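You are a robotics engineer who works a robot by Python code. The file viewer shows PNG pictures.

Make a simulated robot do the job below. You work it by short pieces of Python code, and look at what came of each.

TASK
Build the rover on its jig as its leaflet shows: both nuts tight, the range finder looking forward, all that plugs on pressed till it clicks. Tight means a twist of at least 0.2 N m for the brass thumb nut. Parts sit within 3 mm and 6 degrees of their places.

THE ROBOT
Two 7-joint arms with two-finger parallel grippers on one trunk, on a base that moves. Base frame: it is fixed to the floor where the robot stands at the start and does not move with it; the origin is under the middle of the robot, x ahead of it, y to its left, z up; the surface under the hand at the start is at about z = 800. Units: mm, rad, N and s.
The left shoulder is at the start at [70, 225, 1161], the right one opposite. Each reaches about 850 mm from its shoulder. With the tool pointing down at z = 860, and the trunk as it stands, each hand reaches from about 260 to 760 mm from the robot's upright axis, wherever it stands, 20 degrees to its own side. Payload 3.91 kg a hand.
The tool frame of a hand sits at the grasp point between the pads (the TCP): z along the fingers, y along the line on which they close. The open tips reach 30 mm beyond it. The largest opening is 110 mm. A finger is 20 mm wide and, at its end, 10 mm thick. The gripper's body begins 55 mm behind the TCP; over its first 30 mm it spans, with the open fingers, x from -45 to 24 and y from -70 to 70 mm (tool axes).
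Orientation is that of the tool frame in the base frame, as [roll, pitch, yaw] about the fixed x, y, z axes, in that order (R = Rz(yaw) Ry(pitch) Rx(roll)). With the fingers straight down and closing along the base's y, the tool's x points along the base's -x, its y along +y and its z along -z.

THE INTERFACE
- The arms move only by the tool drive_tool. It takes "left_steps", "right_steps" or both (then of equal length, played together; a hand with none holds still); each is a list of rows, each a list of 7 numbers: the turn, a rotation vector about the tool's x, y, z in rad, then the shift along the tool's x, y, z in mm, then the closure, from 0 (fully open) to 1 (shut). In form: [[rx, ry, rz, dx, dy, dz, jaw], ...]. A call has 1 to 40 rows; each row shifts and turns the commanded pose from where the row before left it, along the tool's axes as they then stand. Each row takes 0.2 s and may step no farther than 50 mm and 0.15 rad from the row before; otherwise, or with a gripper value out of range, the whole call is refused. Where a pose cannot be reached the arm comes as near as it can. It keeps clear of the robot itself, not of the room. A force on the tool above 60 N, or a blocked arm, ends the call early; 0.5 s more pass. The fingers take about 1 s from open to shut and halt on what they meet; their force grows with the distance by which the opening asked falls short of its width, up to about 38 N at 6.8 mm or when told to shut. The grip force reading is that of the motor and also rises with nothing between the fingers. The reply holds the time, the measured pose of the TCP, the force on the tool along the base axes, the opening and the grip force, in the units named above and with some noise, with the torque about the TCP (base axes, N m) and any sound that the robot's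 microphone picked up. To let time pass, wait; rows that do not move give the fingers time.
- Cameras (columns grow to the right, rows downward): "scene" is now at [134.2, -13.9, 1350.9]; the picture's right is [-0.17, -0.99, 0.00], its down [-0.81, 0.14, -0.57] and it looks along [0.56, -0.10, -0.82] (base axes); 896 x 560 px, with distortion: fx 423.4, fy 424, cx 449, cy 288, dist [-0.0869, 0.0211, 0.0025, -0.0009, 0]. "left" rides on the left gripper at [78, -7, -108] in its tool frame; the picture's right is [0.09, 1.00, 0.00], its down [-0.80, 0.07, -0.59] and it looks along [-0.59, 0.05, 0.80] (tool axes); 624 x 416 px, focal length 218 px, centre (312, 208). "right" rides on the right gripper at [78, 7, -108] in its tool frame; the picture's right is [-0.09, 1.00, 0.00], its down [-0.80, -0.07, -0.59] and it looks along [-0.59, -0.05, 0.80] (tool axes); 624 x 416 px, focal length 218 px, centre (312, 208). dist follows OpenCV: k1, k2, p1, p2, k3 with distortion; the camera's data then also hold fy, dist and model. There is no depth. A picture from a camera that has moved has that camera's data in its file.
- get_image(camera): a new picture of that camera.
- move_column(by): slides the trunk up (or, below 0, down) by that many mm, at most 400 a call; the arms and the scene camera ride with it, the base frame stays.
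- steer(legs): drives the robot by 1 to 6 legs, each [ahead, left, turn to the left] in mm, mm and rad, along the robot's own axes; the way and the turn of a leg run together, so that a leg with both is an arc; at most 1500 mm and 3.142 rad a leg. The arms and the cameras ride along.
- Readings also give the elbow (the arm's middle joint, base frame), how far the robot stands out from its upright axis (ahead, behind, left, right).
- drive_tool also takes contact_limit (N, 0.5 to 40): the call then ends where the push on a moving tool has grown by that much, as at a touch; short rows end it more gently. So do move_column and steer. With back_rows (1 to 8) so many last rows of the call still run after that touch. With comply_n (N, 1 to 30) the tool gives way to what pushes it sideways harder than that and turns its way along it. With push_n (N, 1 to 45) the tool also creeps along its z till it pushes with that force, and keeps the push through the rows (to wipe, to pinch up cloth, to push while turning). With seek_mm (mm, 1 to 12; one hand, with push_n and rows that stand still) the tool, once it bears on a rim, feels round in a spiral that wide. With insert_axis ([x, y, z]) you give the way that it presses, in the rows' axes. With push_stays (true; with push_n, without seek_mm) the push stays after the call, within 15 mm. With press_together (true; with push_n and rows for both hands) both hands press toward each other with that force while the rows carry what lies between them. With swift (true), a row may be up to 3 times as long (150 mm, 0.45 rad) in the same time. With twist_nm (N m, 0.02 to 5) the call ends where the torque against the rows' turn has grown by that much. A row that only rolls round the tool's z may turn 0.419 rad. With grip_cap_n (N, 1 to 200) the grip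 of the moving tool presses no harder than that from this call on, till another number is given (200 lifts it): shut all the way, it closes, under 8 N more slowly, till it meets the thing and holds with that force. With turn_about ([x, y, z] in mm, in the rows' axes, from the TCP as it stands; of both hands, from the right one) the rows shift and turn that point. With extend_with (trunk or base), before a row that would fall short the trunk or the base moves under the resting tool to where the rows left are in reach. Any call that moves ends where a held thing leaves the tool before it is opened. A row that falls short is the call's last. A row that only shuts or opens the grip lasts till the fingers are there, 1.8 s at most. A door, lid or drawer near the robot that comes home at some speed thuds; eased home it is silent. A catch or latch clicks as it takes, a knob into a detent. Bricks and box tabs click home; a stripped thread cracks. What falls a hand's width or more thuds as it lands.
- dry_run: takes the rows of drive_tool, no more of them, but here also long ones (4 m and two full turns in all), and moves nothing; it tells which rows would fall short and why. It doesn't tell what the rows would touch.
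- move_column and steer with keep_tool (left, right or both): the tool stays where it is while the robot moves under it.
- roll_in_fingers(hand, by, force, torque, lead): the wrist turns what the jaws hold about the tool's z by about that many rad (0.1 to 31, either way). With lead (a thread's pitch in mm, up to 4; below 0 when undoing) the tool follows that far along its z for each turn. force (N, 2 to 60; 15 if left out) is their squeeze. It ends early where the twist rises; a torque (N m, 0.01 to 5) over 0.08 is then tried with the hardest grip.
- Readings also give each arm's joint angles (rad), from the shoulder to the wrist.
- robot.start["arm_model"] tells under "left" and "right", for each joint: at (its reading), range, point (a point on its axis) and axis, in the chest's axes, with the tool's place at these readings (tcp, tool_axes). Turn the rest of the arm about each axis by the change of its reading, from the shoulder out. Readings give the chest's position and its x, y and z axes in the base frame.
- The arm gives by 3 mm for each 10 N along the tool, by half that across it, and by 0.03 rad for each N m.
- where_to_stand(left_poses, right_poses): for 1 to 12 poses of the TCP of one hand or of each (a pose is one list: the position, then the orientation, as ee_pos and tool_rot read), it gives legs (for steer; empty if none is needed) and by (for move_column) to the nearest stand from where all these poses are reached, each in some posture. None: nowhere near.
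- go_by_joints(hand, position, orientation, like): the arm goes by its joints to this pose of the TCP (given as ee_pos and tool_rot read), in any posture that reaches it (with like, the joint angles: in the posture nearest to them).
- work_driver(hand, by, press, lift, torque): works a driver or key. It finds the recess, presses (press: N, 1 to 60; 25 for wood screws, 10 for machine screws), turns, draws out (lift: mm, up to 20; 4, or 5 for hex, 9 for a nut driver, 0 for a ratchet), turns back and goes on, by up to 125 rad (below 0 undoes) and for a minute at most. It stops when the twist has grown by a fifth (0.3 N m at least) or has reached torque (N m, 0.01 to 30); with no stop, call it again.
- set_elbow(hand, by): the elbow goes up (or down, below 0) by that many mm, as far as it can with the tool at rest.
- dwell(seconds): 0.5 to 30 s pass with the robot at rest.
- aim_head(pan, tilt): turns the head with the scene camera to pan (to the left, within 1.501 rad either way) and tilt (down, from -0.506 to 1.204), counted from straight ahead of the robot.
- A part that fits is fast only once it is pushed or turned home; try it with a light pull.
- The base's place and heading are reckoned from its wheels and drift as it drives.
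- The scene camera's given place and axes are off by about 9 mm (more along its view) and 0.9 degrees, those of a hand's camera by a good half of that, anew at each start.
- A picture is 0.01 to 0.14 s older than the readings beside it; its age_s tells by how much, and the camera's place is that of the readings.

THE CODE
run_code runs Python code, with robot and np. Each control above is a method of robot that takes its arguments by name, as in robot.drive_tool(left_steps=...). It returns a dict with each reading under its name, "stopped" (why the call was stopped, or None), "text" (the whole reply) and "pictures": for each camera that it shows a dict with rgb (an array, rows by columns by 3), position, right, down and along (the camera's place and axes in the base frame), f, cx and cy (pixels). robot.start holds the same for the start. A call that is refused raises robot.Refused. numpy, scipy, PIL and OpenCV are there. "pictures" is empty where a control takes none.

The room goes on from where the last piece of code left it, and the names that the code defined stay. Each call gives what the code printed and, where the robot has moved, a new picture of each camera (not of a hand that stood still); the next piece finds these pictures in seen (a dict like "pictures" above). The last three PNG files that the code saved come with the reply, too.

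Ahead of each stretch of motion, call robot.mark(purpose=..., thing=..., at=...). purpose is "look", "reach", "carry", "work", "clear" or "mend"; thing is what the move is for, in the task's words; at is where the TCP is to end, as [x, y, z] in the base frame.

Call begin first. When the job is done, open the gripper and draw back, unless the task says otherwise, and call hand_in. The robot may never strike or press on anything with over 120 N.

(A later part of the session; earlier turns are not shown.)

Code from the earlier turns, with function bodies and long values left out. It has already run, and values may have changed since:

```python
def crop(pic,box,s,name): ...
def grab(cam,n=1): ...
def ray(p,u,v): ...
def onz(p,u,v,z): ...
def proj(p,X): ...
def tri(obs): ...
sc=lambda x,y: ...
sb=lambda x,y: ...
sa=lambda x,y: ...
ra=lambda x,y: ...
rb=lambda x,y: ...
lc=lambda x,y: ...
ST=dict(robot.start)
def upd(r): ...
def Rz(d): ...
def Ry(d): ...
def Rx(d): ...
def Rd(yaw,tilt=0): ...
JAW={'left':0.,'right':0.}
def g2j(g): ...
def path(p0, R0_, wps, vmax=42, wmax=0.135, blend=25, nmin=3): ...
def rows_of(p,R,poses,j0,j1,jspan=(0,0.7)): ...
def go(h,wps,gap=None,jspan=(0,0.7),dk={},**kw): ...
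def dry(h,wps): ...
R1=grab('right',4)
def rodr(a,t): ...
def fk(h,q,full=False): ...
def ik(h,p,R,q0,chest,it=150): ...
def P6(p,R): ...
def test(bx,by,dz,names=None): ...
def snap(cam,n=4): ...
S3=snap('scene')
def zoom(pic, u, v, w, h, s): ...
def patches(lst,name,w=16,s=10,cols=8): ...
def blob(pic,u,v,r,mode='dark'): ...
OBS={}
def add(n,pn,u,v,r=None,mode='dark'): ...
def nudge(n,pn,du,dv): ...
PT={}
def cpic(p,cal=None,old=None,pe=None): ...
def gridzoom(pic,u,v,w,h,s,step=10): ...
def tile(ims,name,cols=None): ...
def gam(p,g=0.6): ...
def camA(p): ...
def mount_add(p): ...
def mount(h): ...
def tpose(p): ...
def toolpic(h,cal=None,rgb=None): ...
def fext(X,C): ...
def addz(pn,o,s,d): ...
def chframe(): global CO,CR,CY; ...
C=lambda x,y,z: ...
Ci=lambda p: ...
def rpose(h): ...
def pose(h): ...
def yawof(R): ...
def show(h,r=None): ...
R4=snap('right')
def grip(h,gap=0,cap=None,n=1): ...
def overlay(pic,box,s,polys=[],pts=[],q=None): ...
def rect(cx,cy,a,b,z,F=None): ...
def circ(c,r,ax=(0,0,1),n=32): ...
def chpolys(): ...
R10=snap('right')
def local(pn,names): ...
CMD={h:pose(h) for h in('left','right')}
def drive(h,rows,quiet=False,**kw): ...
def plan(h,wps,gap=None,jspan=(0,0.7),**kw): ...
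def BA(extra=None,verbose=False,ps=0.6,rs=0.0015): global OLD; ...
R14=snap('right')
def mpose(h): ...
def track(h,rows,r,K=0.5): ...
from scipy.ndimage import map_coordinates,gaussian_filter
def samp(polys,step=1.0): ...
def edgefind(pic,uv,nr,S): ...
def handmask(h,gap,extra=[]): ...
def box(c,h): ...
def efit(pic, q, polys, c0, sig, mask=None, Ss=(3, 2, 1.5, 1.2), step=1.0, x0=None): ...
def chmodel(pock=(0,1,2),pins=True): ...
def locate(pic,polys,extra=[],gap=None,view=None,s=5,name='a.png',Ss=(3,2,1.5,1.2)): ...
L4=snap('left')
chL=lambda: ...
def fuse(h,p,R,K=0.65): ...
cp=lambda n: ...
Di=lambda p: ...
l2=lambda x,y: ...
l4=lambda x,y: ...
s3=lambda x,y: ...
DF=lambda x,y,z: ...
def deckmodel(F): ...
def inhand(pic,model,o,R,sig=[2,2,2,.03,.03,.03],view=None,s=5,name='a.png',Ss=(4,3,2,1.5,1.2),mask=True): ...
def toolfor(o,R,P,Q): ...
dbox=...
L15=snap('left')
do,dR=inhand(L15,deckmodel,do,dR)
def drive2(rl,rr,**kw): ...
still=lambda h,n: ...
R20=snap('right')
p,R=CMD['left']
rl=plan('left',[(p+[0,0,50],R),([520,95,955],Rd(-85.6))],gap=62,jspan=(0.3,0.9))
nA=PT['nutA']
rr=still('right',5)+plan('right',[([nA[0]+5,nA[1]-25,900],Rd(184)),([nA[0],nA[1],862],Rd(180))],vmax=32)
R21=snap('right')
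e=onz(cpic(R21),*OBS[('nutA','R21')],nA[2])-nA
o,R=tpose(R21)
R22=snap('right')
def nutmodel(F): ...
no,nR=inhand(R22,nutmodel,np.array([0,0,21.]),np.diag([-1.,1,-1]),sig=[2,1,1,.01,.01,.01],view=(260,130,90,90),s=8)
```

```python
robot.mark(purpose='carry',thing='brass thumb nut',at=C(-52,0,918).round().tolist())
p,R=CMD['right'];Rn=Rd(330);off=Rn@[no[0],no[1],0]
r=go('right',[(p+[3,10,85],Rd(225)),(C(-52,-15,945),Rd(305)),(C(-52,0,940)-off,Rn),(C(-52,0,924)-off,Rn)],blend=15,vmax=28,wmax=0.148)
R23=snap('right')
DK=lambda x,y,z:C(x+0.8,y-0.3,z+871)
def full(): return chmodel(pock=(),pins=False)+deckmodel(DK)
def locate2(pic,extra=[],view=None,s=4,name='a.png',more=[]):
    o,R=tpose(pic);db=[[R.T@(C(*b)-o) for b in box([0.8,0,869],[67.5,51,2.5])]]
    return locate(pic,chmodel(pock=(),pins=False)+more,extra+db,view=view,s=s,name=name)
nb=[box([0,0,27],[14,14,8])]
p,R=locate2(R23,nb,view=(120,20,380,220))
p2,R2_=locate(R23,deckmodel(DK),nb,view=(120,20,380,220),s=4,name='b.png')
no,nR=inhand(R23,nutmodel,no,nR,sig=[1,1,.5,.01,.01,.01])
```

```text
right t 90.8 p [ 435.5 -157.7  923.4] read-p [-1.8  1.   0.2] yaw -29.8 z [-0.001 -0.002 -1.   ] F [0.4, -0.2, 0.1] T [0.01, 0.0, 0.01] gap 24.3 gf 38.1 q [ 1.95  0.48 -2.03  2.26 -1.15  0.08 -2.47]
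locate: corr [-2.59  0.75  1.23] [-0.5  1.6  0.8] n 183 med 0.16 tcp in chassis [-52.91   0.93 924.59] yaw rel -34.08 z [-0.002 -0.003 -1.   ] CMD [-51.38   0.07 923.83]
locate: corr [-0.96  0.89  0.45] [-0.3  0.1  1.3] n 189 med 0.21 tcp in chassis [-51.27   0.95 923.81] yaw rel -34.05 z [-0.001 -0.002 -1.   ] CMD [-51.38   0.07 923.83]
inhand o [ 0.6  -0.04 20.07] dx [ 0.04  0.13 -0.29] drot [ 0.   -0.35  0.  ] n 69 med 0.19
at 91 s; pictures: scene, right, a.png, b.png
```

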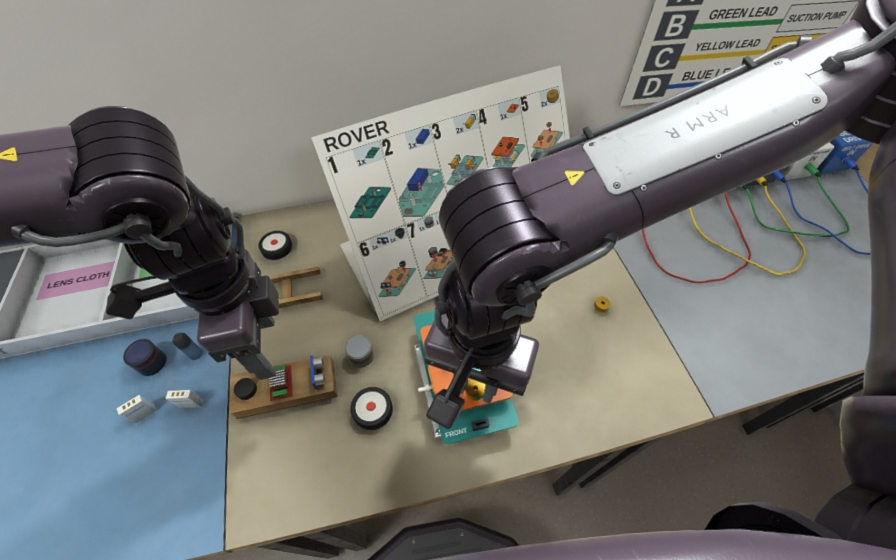

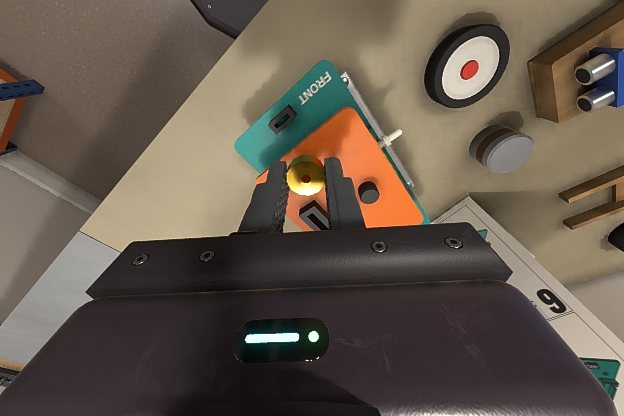

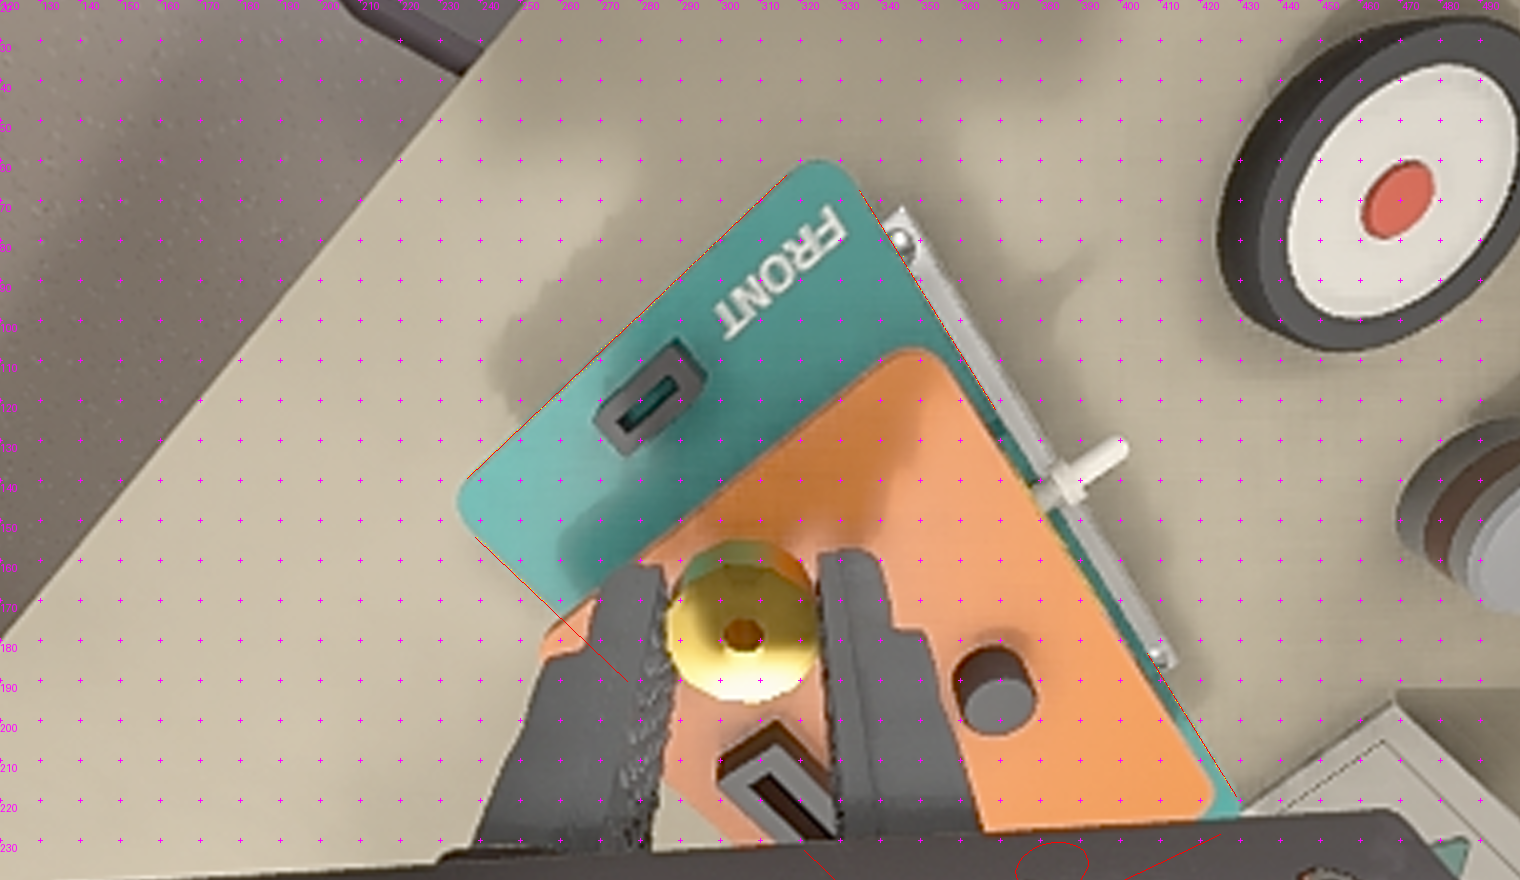

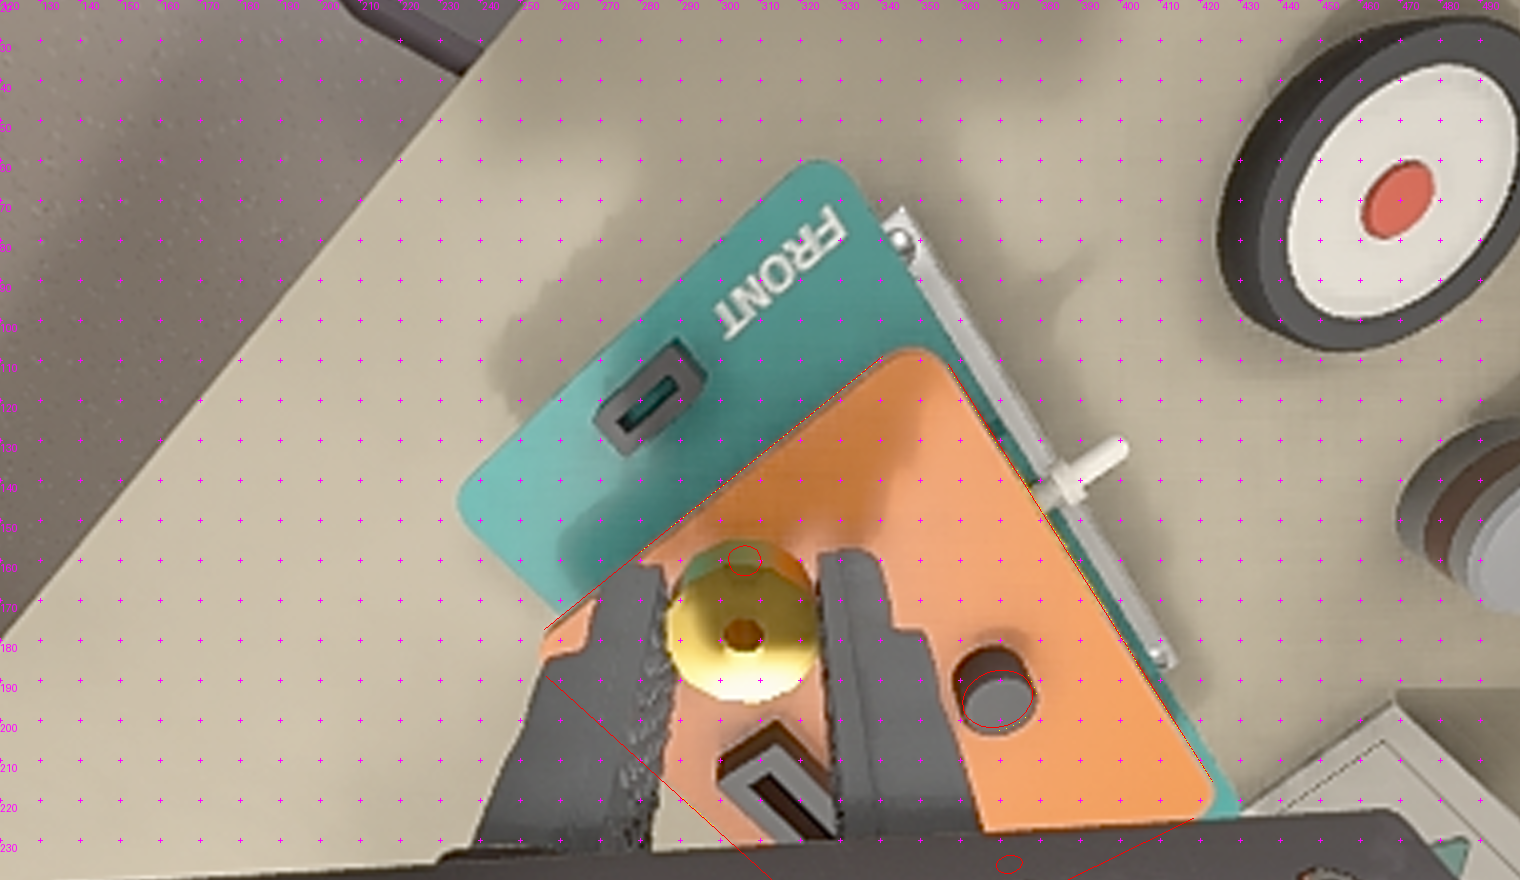

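```python
fuse('right',0.75*p+0.25*p2,R)
r=go('right',[(C(-52,0,921)-off,Rn),(C(-52,0,911)-off,Rn)],vmax=2,blend=0.5,dk=dict(contact_limit=4))
R24=snap('right')
sockm=lambda:[rect(-84,0,2.5,8.5,853.3),rect(-84,0,7,13,853.3)]
p,R=locate2(R24,nb,view=(220,50,200,180),s=6,more=sockm())
no,nR=inhand(R24,nutmodel,no,nR,sig=[1,1,.5,.01,.01,.01])
print('nut bottom',Ci(p+R@(no+[0,0,15])))
```

```text
right t 93.2 p [ 435.7 -158.9  910.1] read-p [ 0.8  1.  -0.2] yaw -30.0 z [-0.001 -0.003 -1.   ] F [-0.8, -0.2, -0.2] T [0.02, -0.01, -0.03] gap 24.3 gf 38.0 q [ 1.92  0.47 -2.06  2.24 -1.13  0.05 -2.48]
locate: corr [-0.88  0.85  1.32] [-0.5  1.2  1.6] n 181 med 0.17 tcp in chassis [-51.15  -0.29 911.46] yaw rel -34.15 z [-0.002 -0.003 -1.   ] CMD [-50.92  -0.36 910.68]
inhand o [ 0.72 -0.08 19.85] dx [ 0.12 -0.04 -0.22] drot [-0.02 -0.28 -0.  ] n 68 med 0.18
nut bottom [-51.876  -0.054 876.608]
at 93 s; pictures: scene, right, a.png
```

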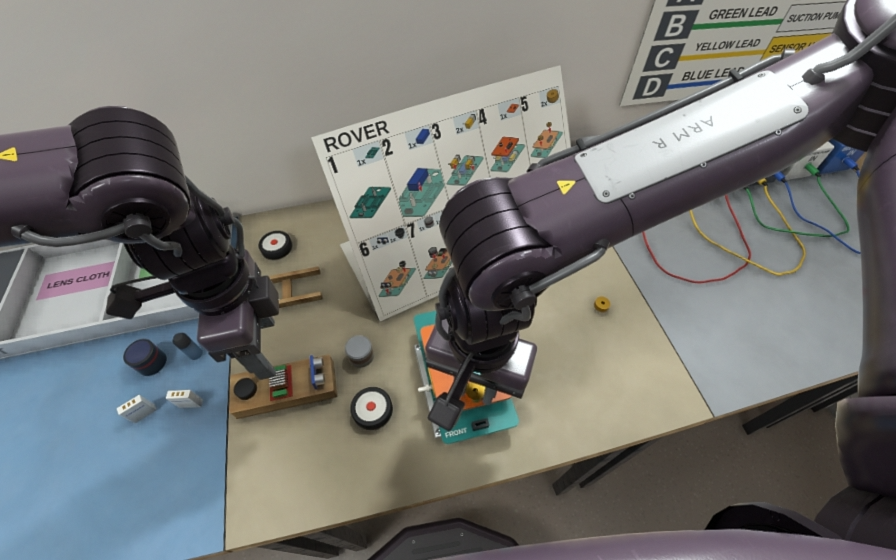

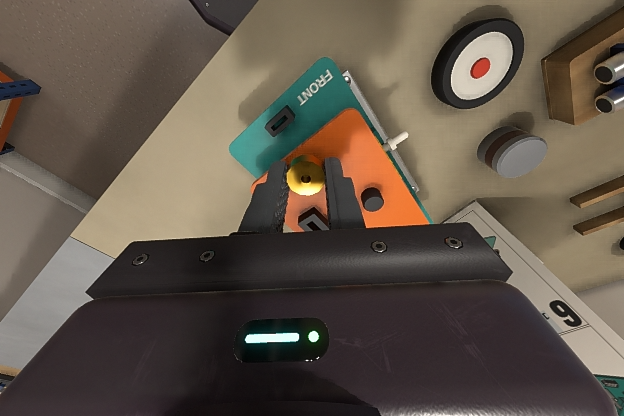

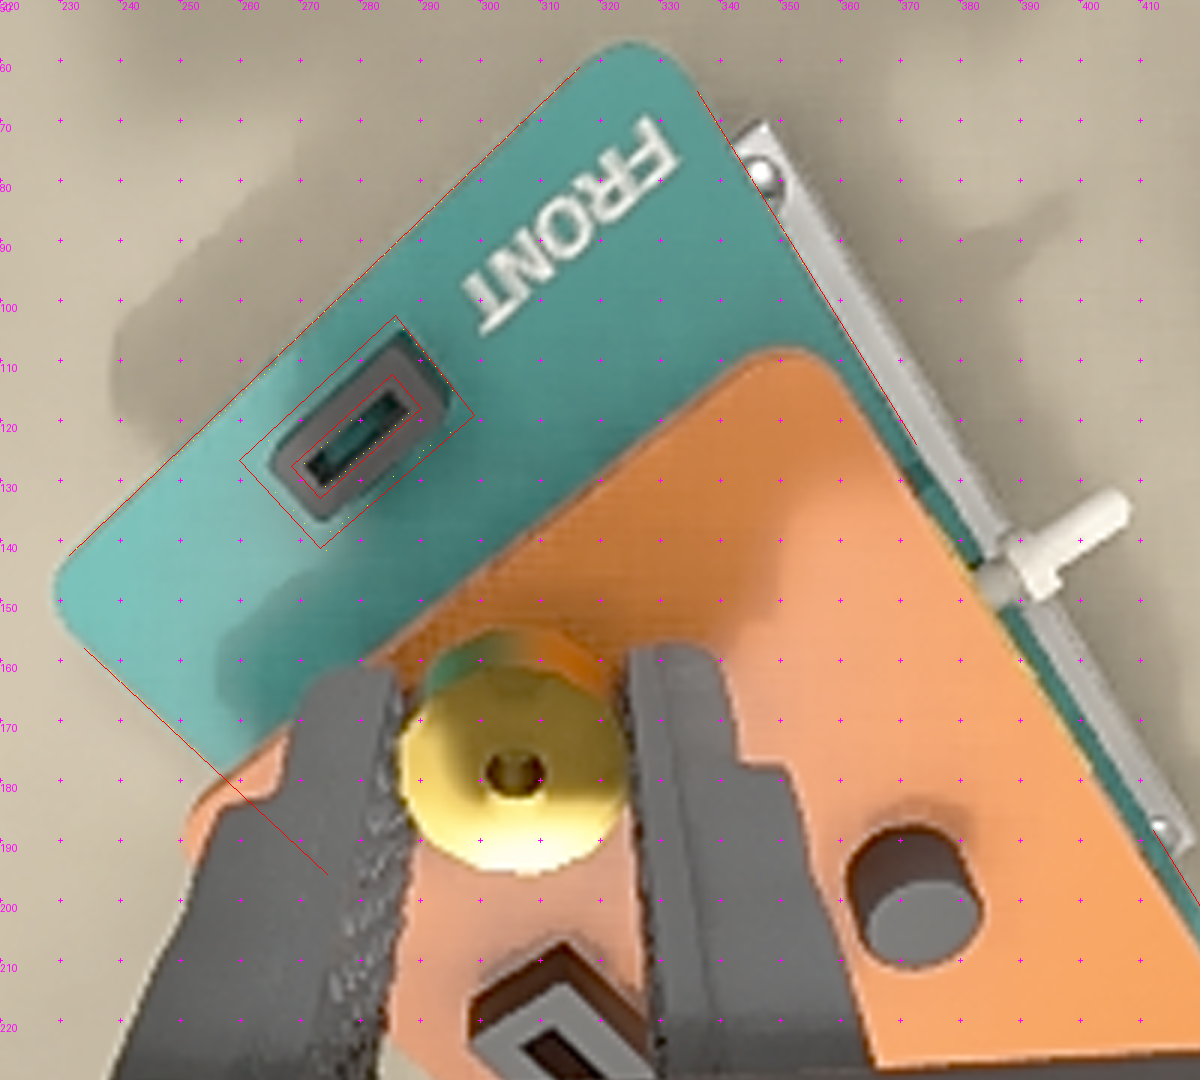

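```python
fuse('right',p,R)
r=go('right',[(C(-52,0,905)-off,Rn)],vmax=1.5,dk=dict(contact_limit=3))
R25=snap('right')
sockm=lambda:[rect(-84,0,1.9,6.9,853.3),rect(-84,0,5.9,10.9,853.3)]
p,R=locate2(R25,nb,more=sockm());print('nut bottom',Ci(p+R@(no+[0,0,15])))
robot.mark(purpose='work',thing='brass thumb nut',at=C(-52,0,906).round().tolist())
def turnrows(h,a,step=0.3):
    n=int(np.ceil(abs(a)/step));w=np.ones(n+1);w[0]=w[-1]=0.5
    return [[0,0,float(a*x/w.sum()),0,0,0,JAW[h]] for x in w]
r=drive('right',turnrows('right',4.9),push_n=4,twist_nm=0.25,turn_about=[0.6,0,28])
R26=snap('right')
p,R=locate2(R26,nb,view=(170,30,280,200),s=5,more=sockm())
no,nR=inhand(R26,nutmodel,no,nR,sig=[1,1,.5,.01,.01,.01])
print('nut bottom',Ci(p+R@(no+[0,0,15])))
```

```text
right t 94.5 p [ 437.  -159.1  908.9] read-p [-1.   1.1  0.2] yaw -29.9 z [-0.001 -0.    -1.   ] F [0.3, -0.1, -1.2] T [0.08, -0.01, -0.01] gap 24.3 gf 37.6 q [ 1.92  0.47 -2.06  2.24 -1.13  0.04 -2.49]
  STOPPED: stopped in row 4 (right hand): the force on the tool changed by as much as was asked; the commanded pose now lies on the row's line, as far along as the tool got
  | stopped in row 4 (right hand): the force on the tool changed by as much as was asked; the commanded pose now lies on the row's line, as far along as the tool got
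locate: corr [1.22 1.45 0.91] [-0.  -0.1 -0.7] n 117 med 0.16 tcp in chassis [-47.69  -0.18 909.78] yaw rel -34.17 z [-0.001 -0.    -1.   ] CMD [-49.47  -0.94 908.98]
nut bottom [-48.348   0.148 874.926]
right t 98.6 p [ 435.4 -158.4  908.9] read-p [-0.5  1.7 -1.8] yaw 49.1 z [ 0.005  0.003 -1.   ] F [0.1, 0.3, 4.7] T [0.09, 0.0, 0.03] gap 24.3 gf 37.7 q [ 1.53  0.57 -1.68  2.21 -1.48 -0.11  2.34]
locate: corr [-1.27  0.69  0.25] [ 0.5  0.7 -5. ] n 306 med 0.18 tcp in chassis [-51.79   0.12 909.13] yaw rel 44.54 z [ 0.004  0.004 -1.   ] CMD [-50.75   0.18 907.99]
inhand o [ 0.84 -0.12 19.77] dx [ 0.12 -0.04 -0.08] drot [-0.02 -0.09 -0.01] n 69 med 0.08
nut bottom [-52.137  -0.441 874.35 ]
at 99 s; pictures: scene, right, a.png
```

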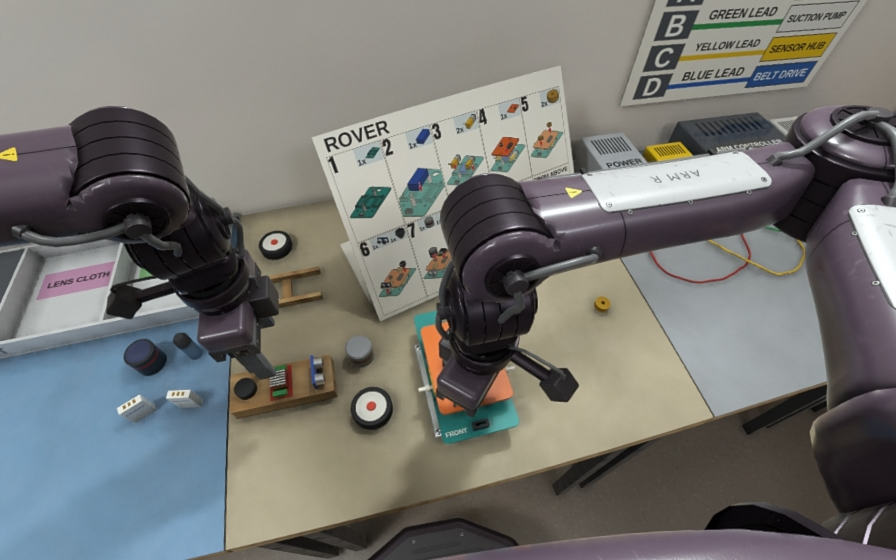

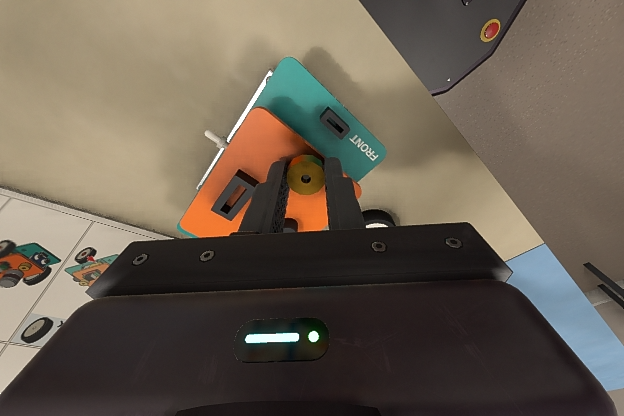

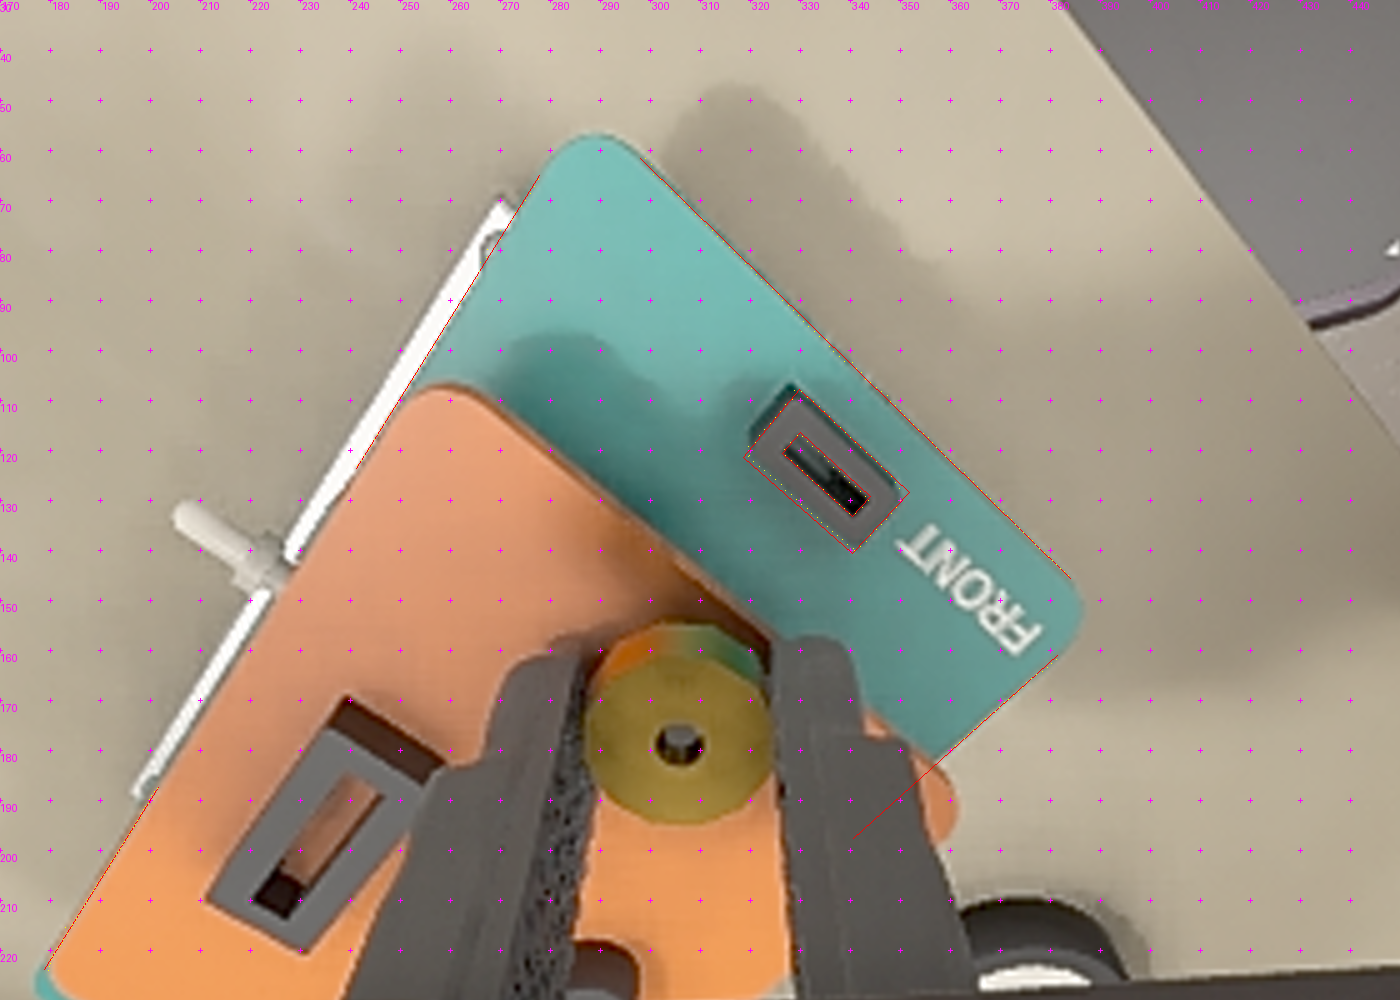

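```python
r=upd(robot.roll_in_fingers(hand='right',by=31,force=15,torque=0.35,lead=0.8));show('right',r)
CMD['right']=mpose('right');JAW['right']=g2j(ST['right_finger_gap'])
R27=snap('right')
p,R=locate2(R27,nb,view=(170,30,280,200),s=5,more=sockm())
no,nR=inhand(R27,nutmodel,no,nR,sig=[1,1,1,.01,.01,.01])
print('nut top',Ci(p+R@(no)))
```

```text
right t 162.9 p [ 434.6 -157.1  907.2] read-p [ 0.1  0.6 -0.2] yaw 141.6 z [-0.002  0.006 -1.   ] F [1.2, -0.6, 0.9] T [0.0, 0.03, -0.02] gap 39.3 gf 0.0 q [ 1.53  0.57 -1.68  2.2  -1.48 -0.1   0.73]
  STOPPED: the twist at the wrist rose to the torque asked for
  | left_mean force: [0.0, -0.3, -0.35]
  | right_mean force: [-0.02, -0.07, -0.84]
  | fingers rolled: 21.415
  | strokes: 10
locate: corr [-0.7  -0.75  1.72] [ 0.3 -0.5 -4.6] n 162 med 0.08 tcp in chassis [-52.03   0.01 908.88] yaw rel 137.07 z [-0.002  0.007 -1.   ] CMD [-51.19   0.97 907.08]
inhand o [ 1.93  0.37 20.18] dx [1.09 0.49 0.41] drot [0.   0.06 0.  ] n 112 med 0.16
nut top [-50.889  -1.443 888.683]
at 163 s; pictures: scene, right, a.png
```

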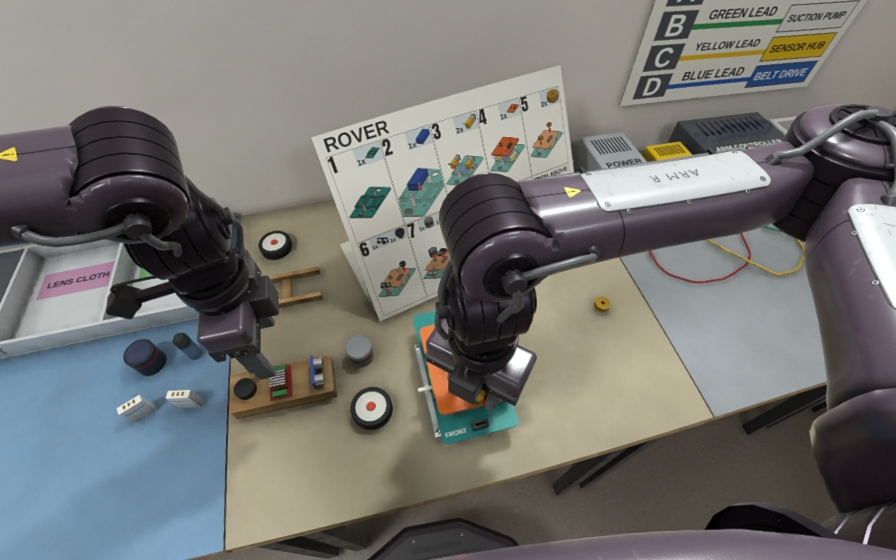

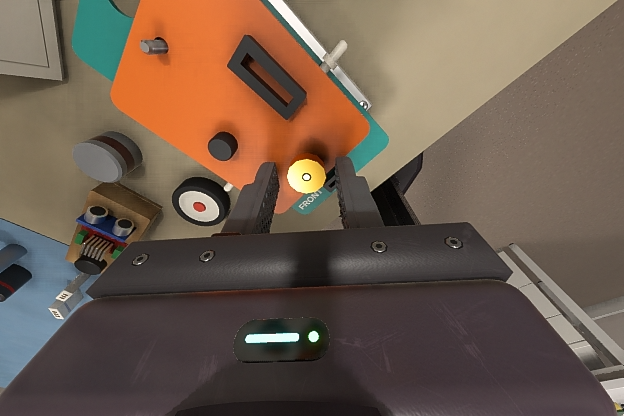

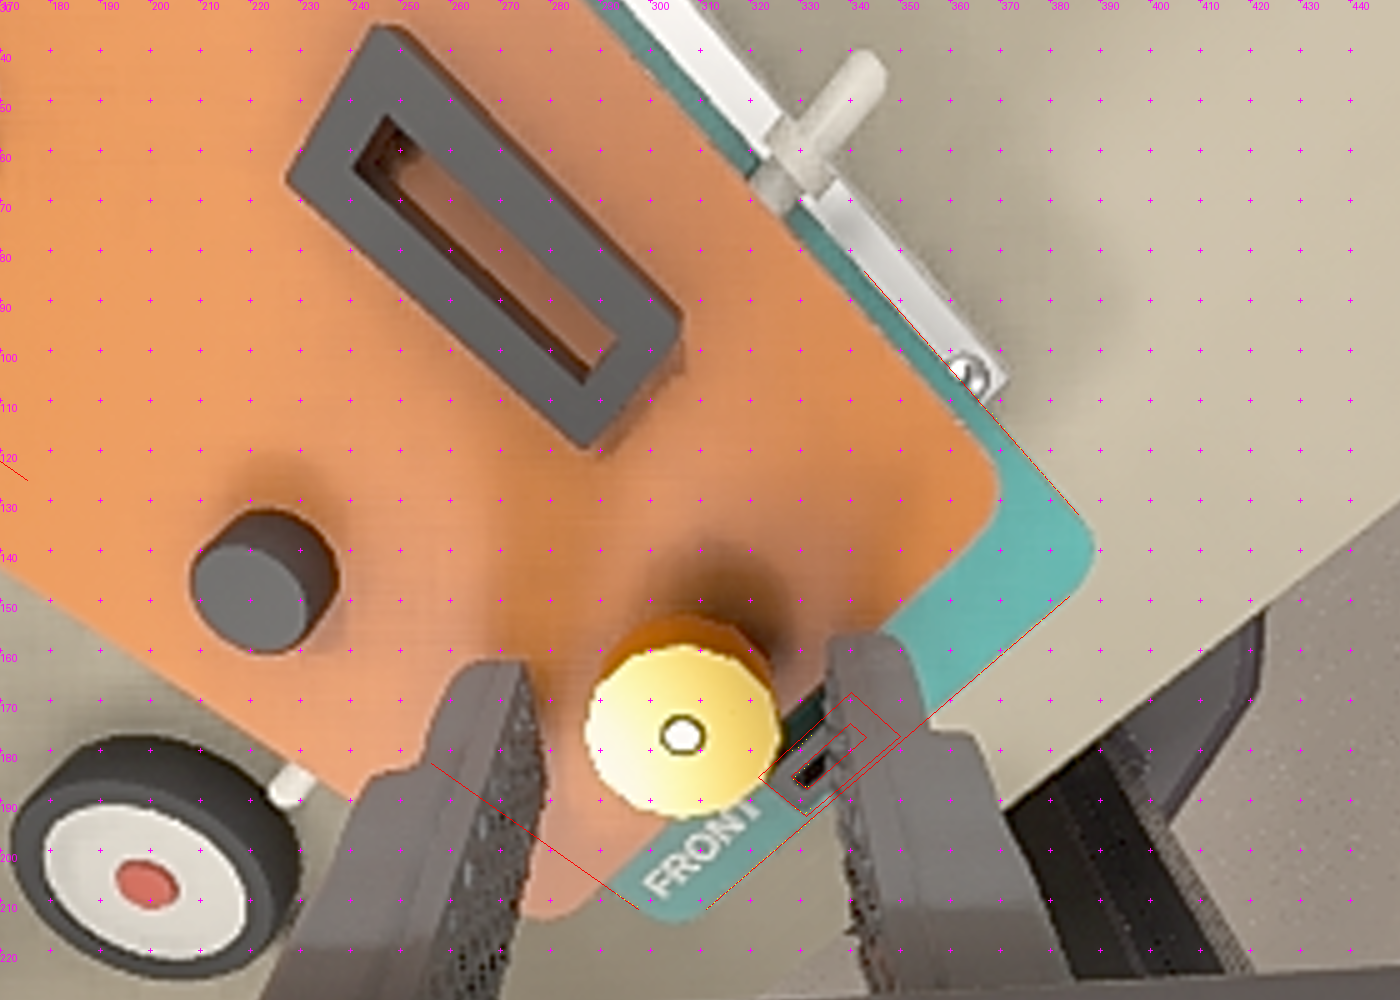

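```python
nB=PT['nutB'];p,R=CMD['right']
robot.mark(purpose='reach',thing='brass thumb nut',at=[*nB[:2].round(),834])
r=go('right',[(p+[0,0,42],R),([540,-350,925],Rd(195)),([nB[0],nB[1],890],Rd(210)),([nB[0],nB[1],860],Rd(210))],blend=18,vmax=36)
R28=snap('right');S28=snap('scene')
u,v=proj(cpic(R28),nB)[0];add('nutB','R28',u,v,7)
e=onz(cpic(R28),*OBS[('nutB','R28')],nB[2])-nB;o,R=tpose(R28);print(e);fuse('right',o-e,R)
overlay(R28,(240,110,130,100),8,[circ(nB+e,12.5)],[nB+e]).save('b.png')
tile([gridzoom(S28,400,290,190,165,6)],'a.png')
```

```text
right t 166.9 p [ 575.6 -414.3  861.5] read-p [ 1.8  1.4 -0.3] yaw -149.9 z [ 0.006  0.005 -1.   ] F [0.1, 0.2, 0.1] T [-0.01, -0.02, 0.02] gap 39.3 gf 0.1 q [ 1.81  1.03 -2.18  1.7  -1.14  0.07 -1.44]
[-0.764 -0.4    0.   ]
at 167 s; pictures: scene, right, b.png, a.png
```

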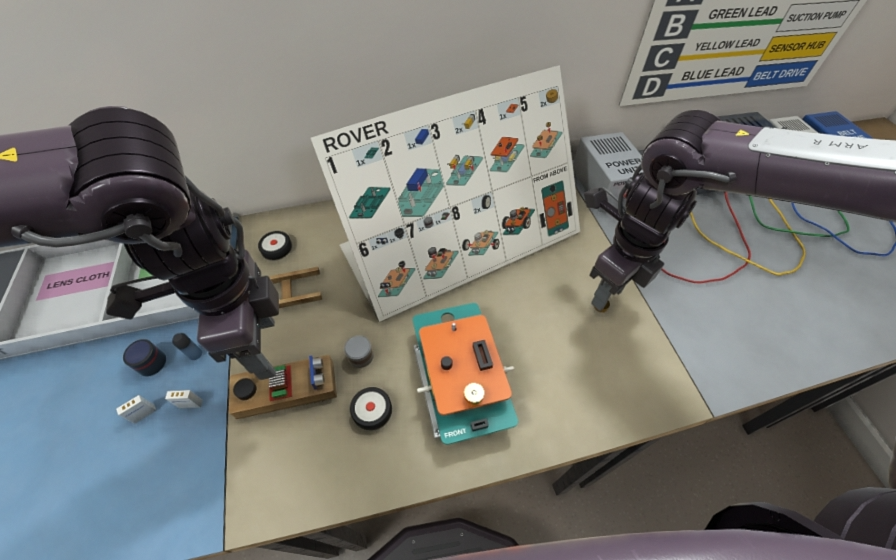

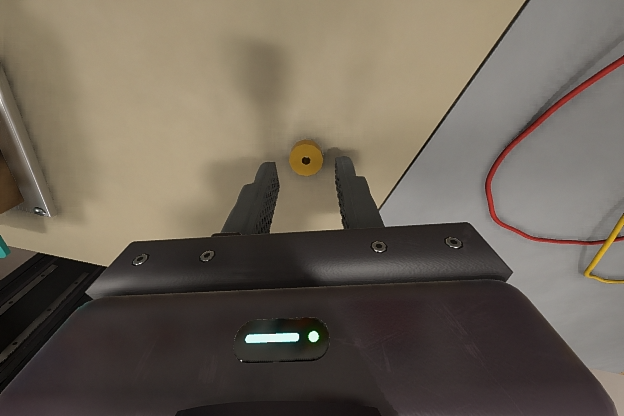

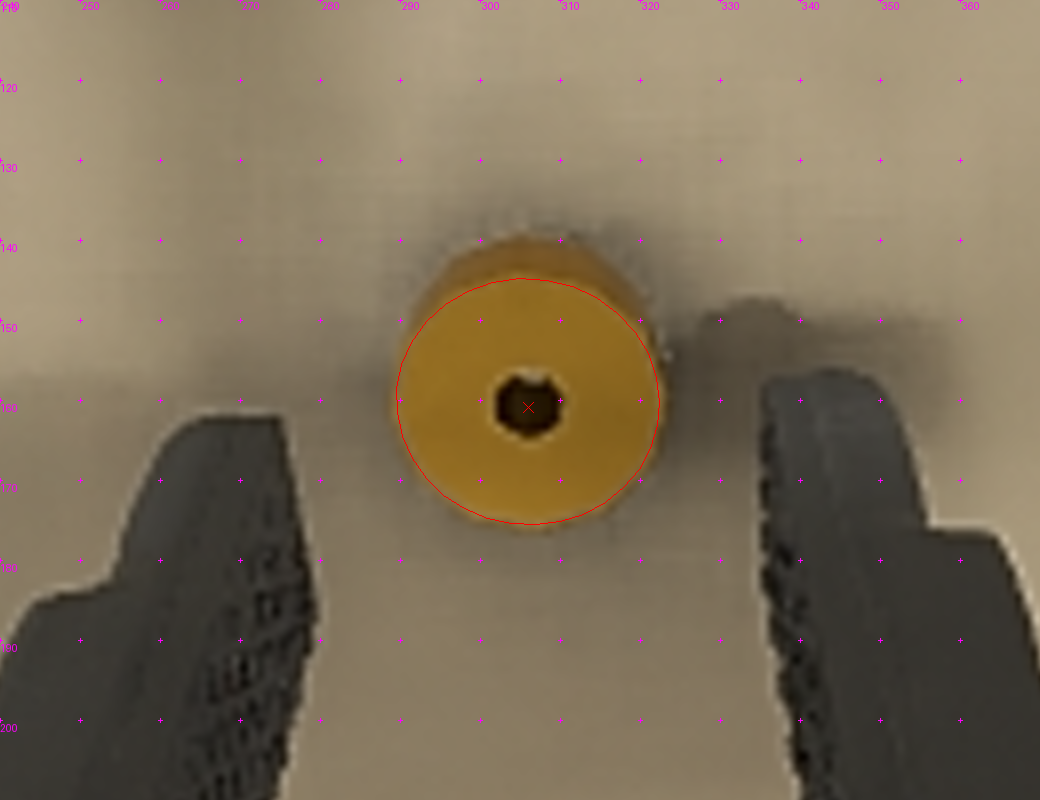

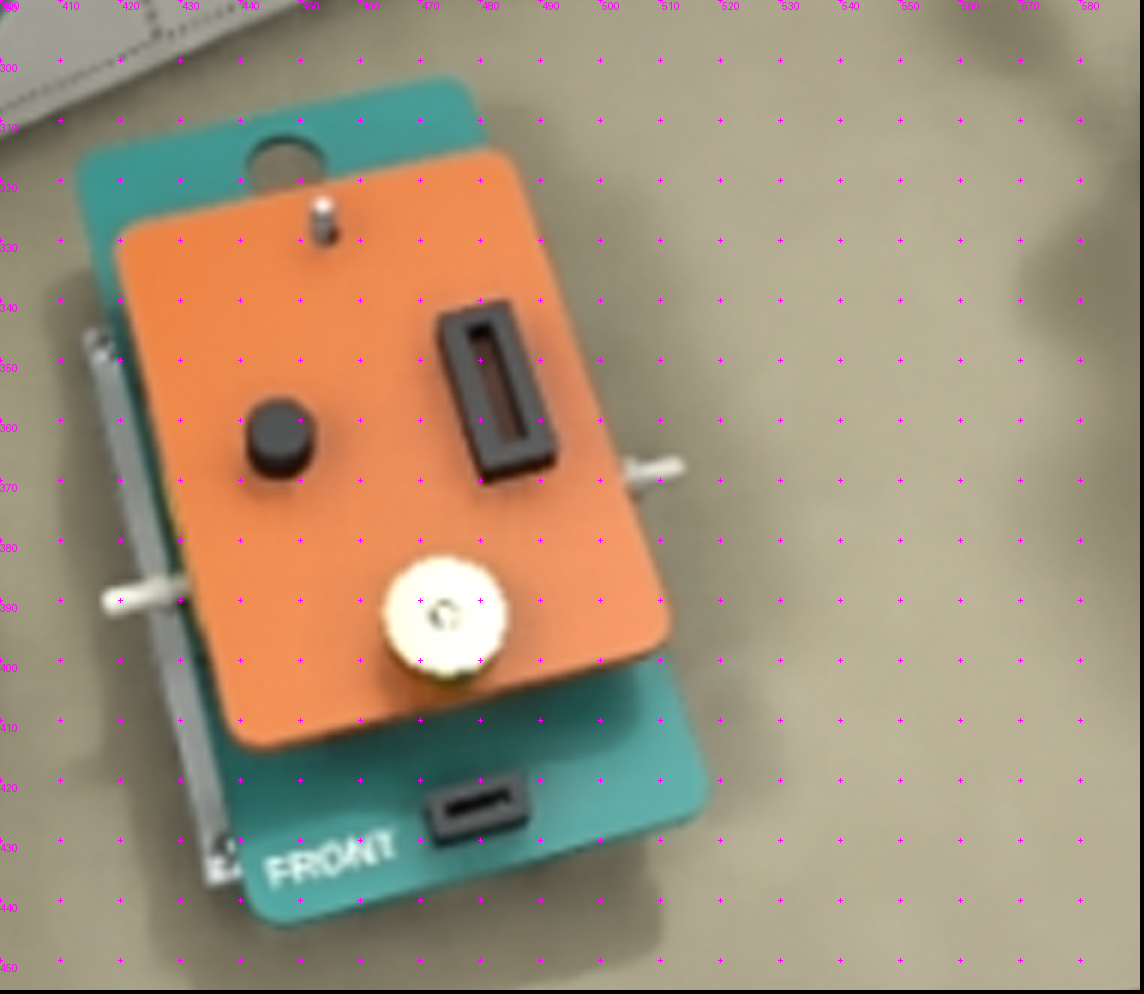

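```python
ph=[]
for pn in('R7','R9','R3'):
    pic=globals()[pn];q=cp(pn);c=onz(q,*OBS[('nutB',pn)],nB[2]);A=np.radians(np.arange(0,360,3.));rr=np.arange(11,15,0.05)
    X=c+np.stack([np.outer(np.cos(A),rr),np.outer(np.sin(A),rr),np.zeros((len(A),len(rr)))],-1)
    uv=proj(q,X.reshape(-1,3));g=map_coordinates(gaussian_filter(pic['rgb'][...,0].astype(float),0.5),[uv[:,1]-.5,uv[:,0]-.5],order=3,mode='nearest').reshape(len(A),-1)
    rad=rr[np.argmin(np.gradient(g,axis=1),1)];ok=(uv[:,1].reshape(len(A),-1).min(1)>1)&(np.abs(rad-np.median(rad))<1)
    z=((rad-rad[ok].mean())*np.exp(12j*A))[ok].mean();ph.append(np.degrees(np.angle(z))/12);print(pn,np.median(rad),abs(z),ph[-1])
flat=(ph[0]+15)%30;yw=210+((flat-210+10)%30-10);print(yw)
r=go('right',[([nB[0],nB[1],834],Rd(yw))],vmax=12)
r=grip('right',n=2,cap=200)
R29=snap('right')
no,nR=inhand(R29,nutmodel,np.array([0,0,21.]),np.diag([-1.,1,-1]),sig=[2,1,1,.01,.01,.01],view=(260,130,90,90),s=8,name='b.png')
if 23<ST['right_finger_gap']<27:
    robot.mark(purpose='carry',thing='brass thumb nut',at=C(52,0,910).round().tolist())
    p,R=CMD['right'];Rn=Rd(320);off=Rn@[no[0],0,0]
    r=go('right',[(p+[-3,15,85],Rd(235)),(C(52,-30,942),Rd(305)),(C(52,0,940)-off,Rn),(C(52,0,924)-off,Rn)],blend=15,vmax=28,wmax=0.148)
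    R30=snap('right')
    p,R=locate2(R30,nb,view=(120,20,380,220))
    no,nR=inhand(R30,nutmodel,no,nR,sig=[1,1,.5,.01,.01,.01]);print('nut bottom',Ci(p+R@(no+[0,0,15])))
```

```text
R7 12.800000000000026 0.08333728466269137 -0.6377864495805348
R9 12.850000000000026 0.0883178142194848 -1.881084892845249
R3 12.900000000000027 0.10214998116954503 -1.192231500264733
224.36221355041945
right t 168.2 p [ 577.5 -411.5  833.8] read-p [-0.1 -0.3 -0.6] yaw -135.4 z [-0.003  0.001 -1.   ] F [0.6, 0.1, 0.6] T [0.02, -0.03, 0.0] gap 39.3 gf 0.0 q [ 1.71  0.99 -2.15  1.64 -1.11  0.04 -1.71]
right t 169.2 p [ 577.6 -413.5  833.1] read-p [-0.9  3.1 -0.3] yaw -135.5 z [-0.004 -0.002 -1.   ] F [0.1, -0.4, -0.2] T [0.0, 0.01, 0.0] gap 24.7 gf 38.7 q [ 1.71  1.   -2.15  1.65 -1.11  0.04 -1.71]
  | left_mean force: [0.25, 0.17, -0.07]
  | right_mean force: [-0.09, 0.05, -0.11]
inhand o [-0.25 -0.14 20.23] dx [-0.25 -0.14 -0.77] drot [ 0.03 -0.18 -0.  ] n 66 med 0.17
right t 173.7 p [ 539.7 -150.1  924.2] read-p [ 0.1  1.7 -1.4] yaw -40.1 z [-0.001 -0.003 -1.   ] F [0.4, -0.1, -0.3] T [0.02, 0.0, 0.01] gap 24.7 gf 37.6 q [ 1.88  0.42 -2.01  1.88 -1.19  0.17 -2.59]
locate: corr [-1.25  0.09  0.96] [-0.5  1.2 -3.1] n 155 med 0.08 tcp in chassis [ 52.86   0.03 925.16] yaw rel -44.56 z [-0.002 -0.003 -1.   ] CMD [ 52.6    0.34 923.83]
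inhand o [-0.25 -0.15 20.11] dx [ 0.   -0.01 -0.12] drot [-0.   -0.13 -0.  ] n 70 med 0.18
nut bottom [ 52.836  -0.368 890.054]
at 174 s; pictures: scene, right, b.png, a.png
```

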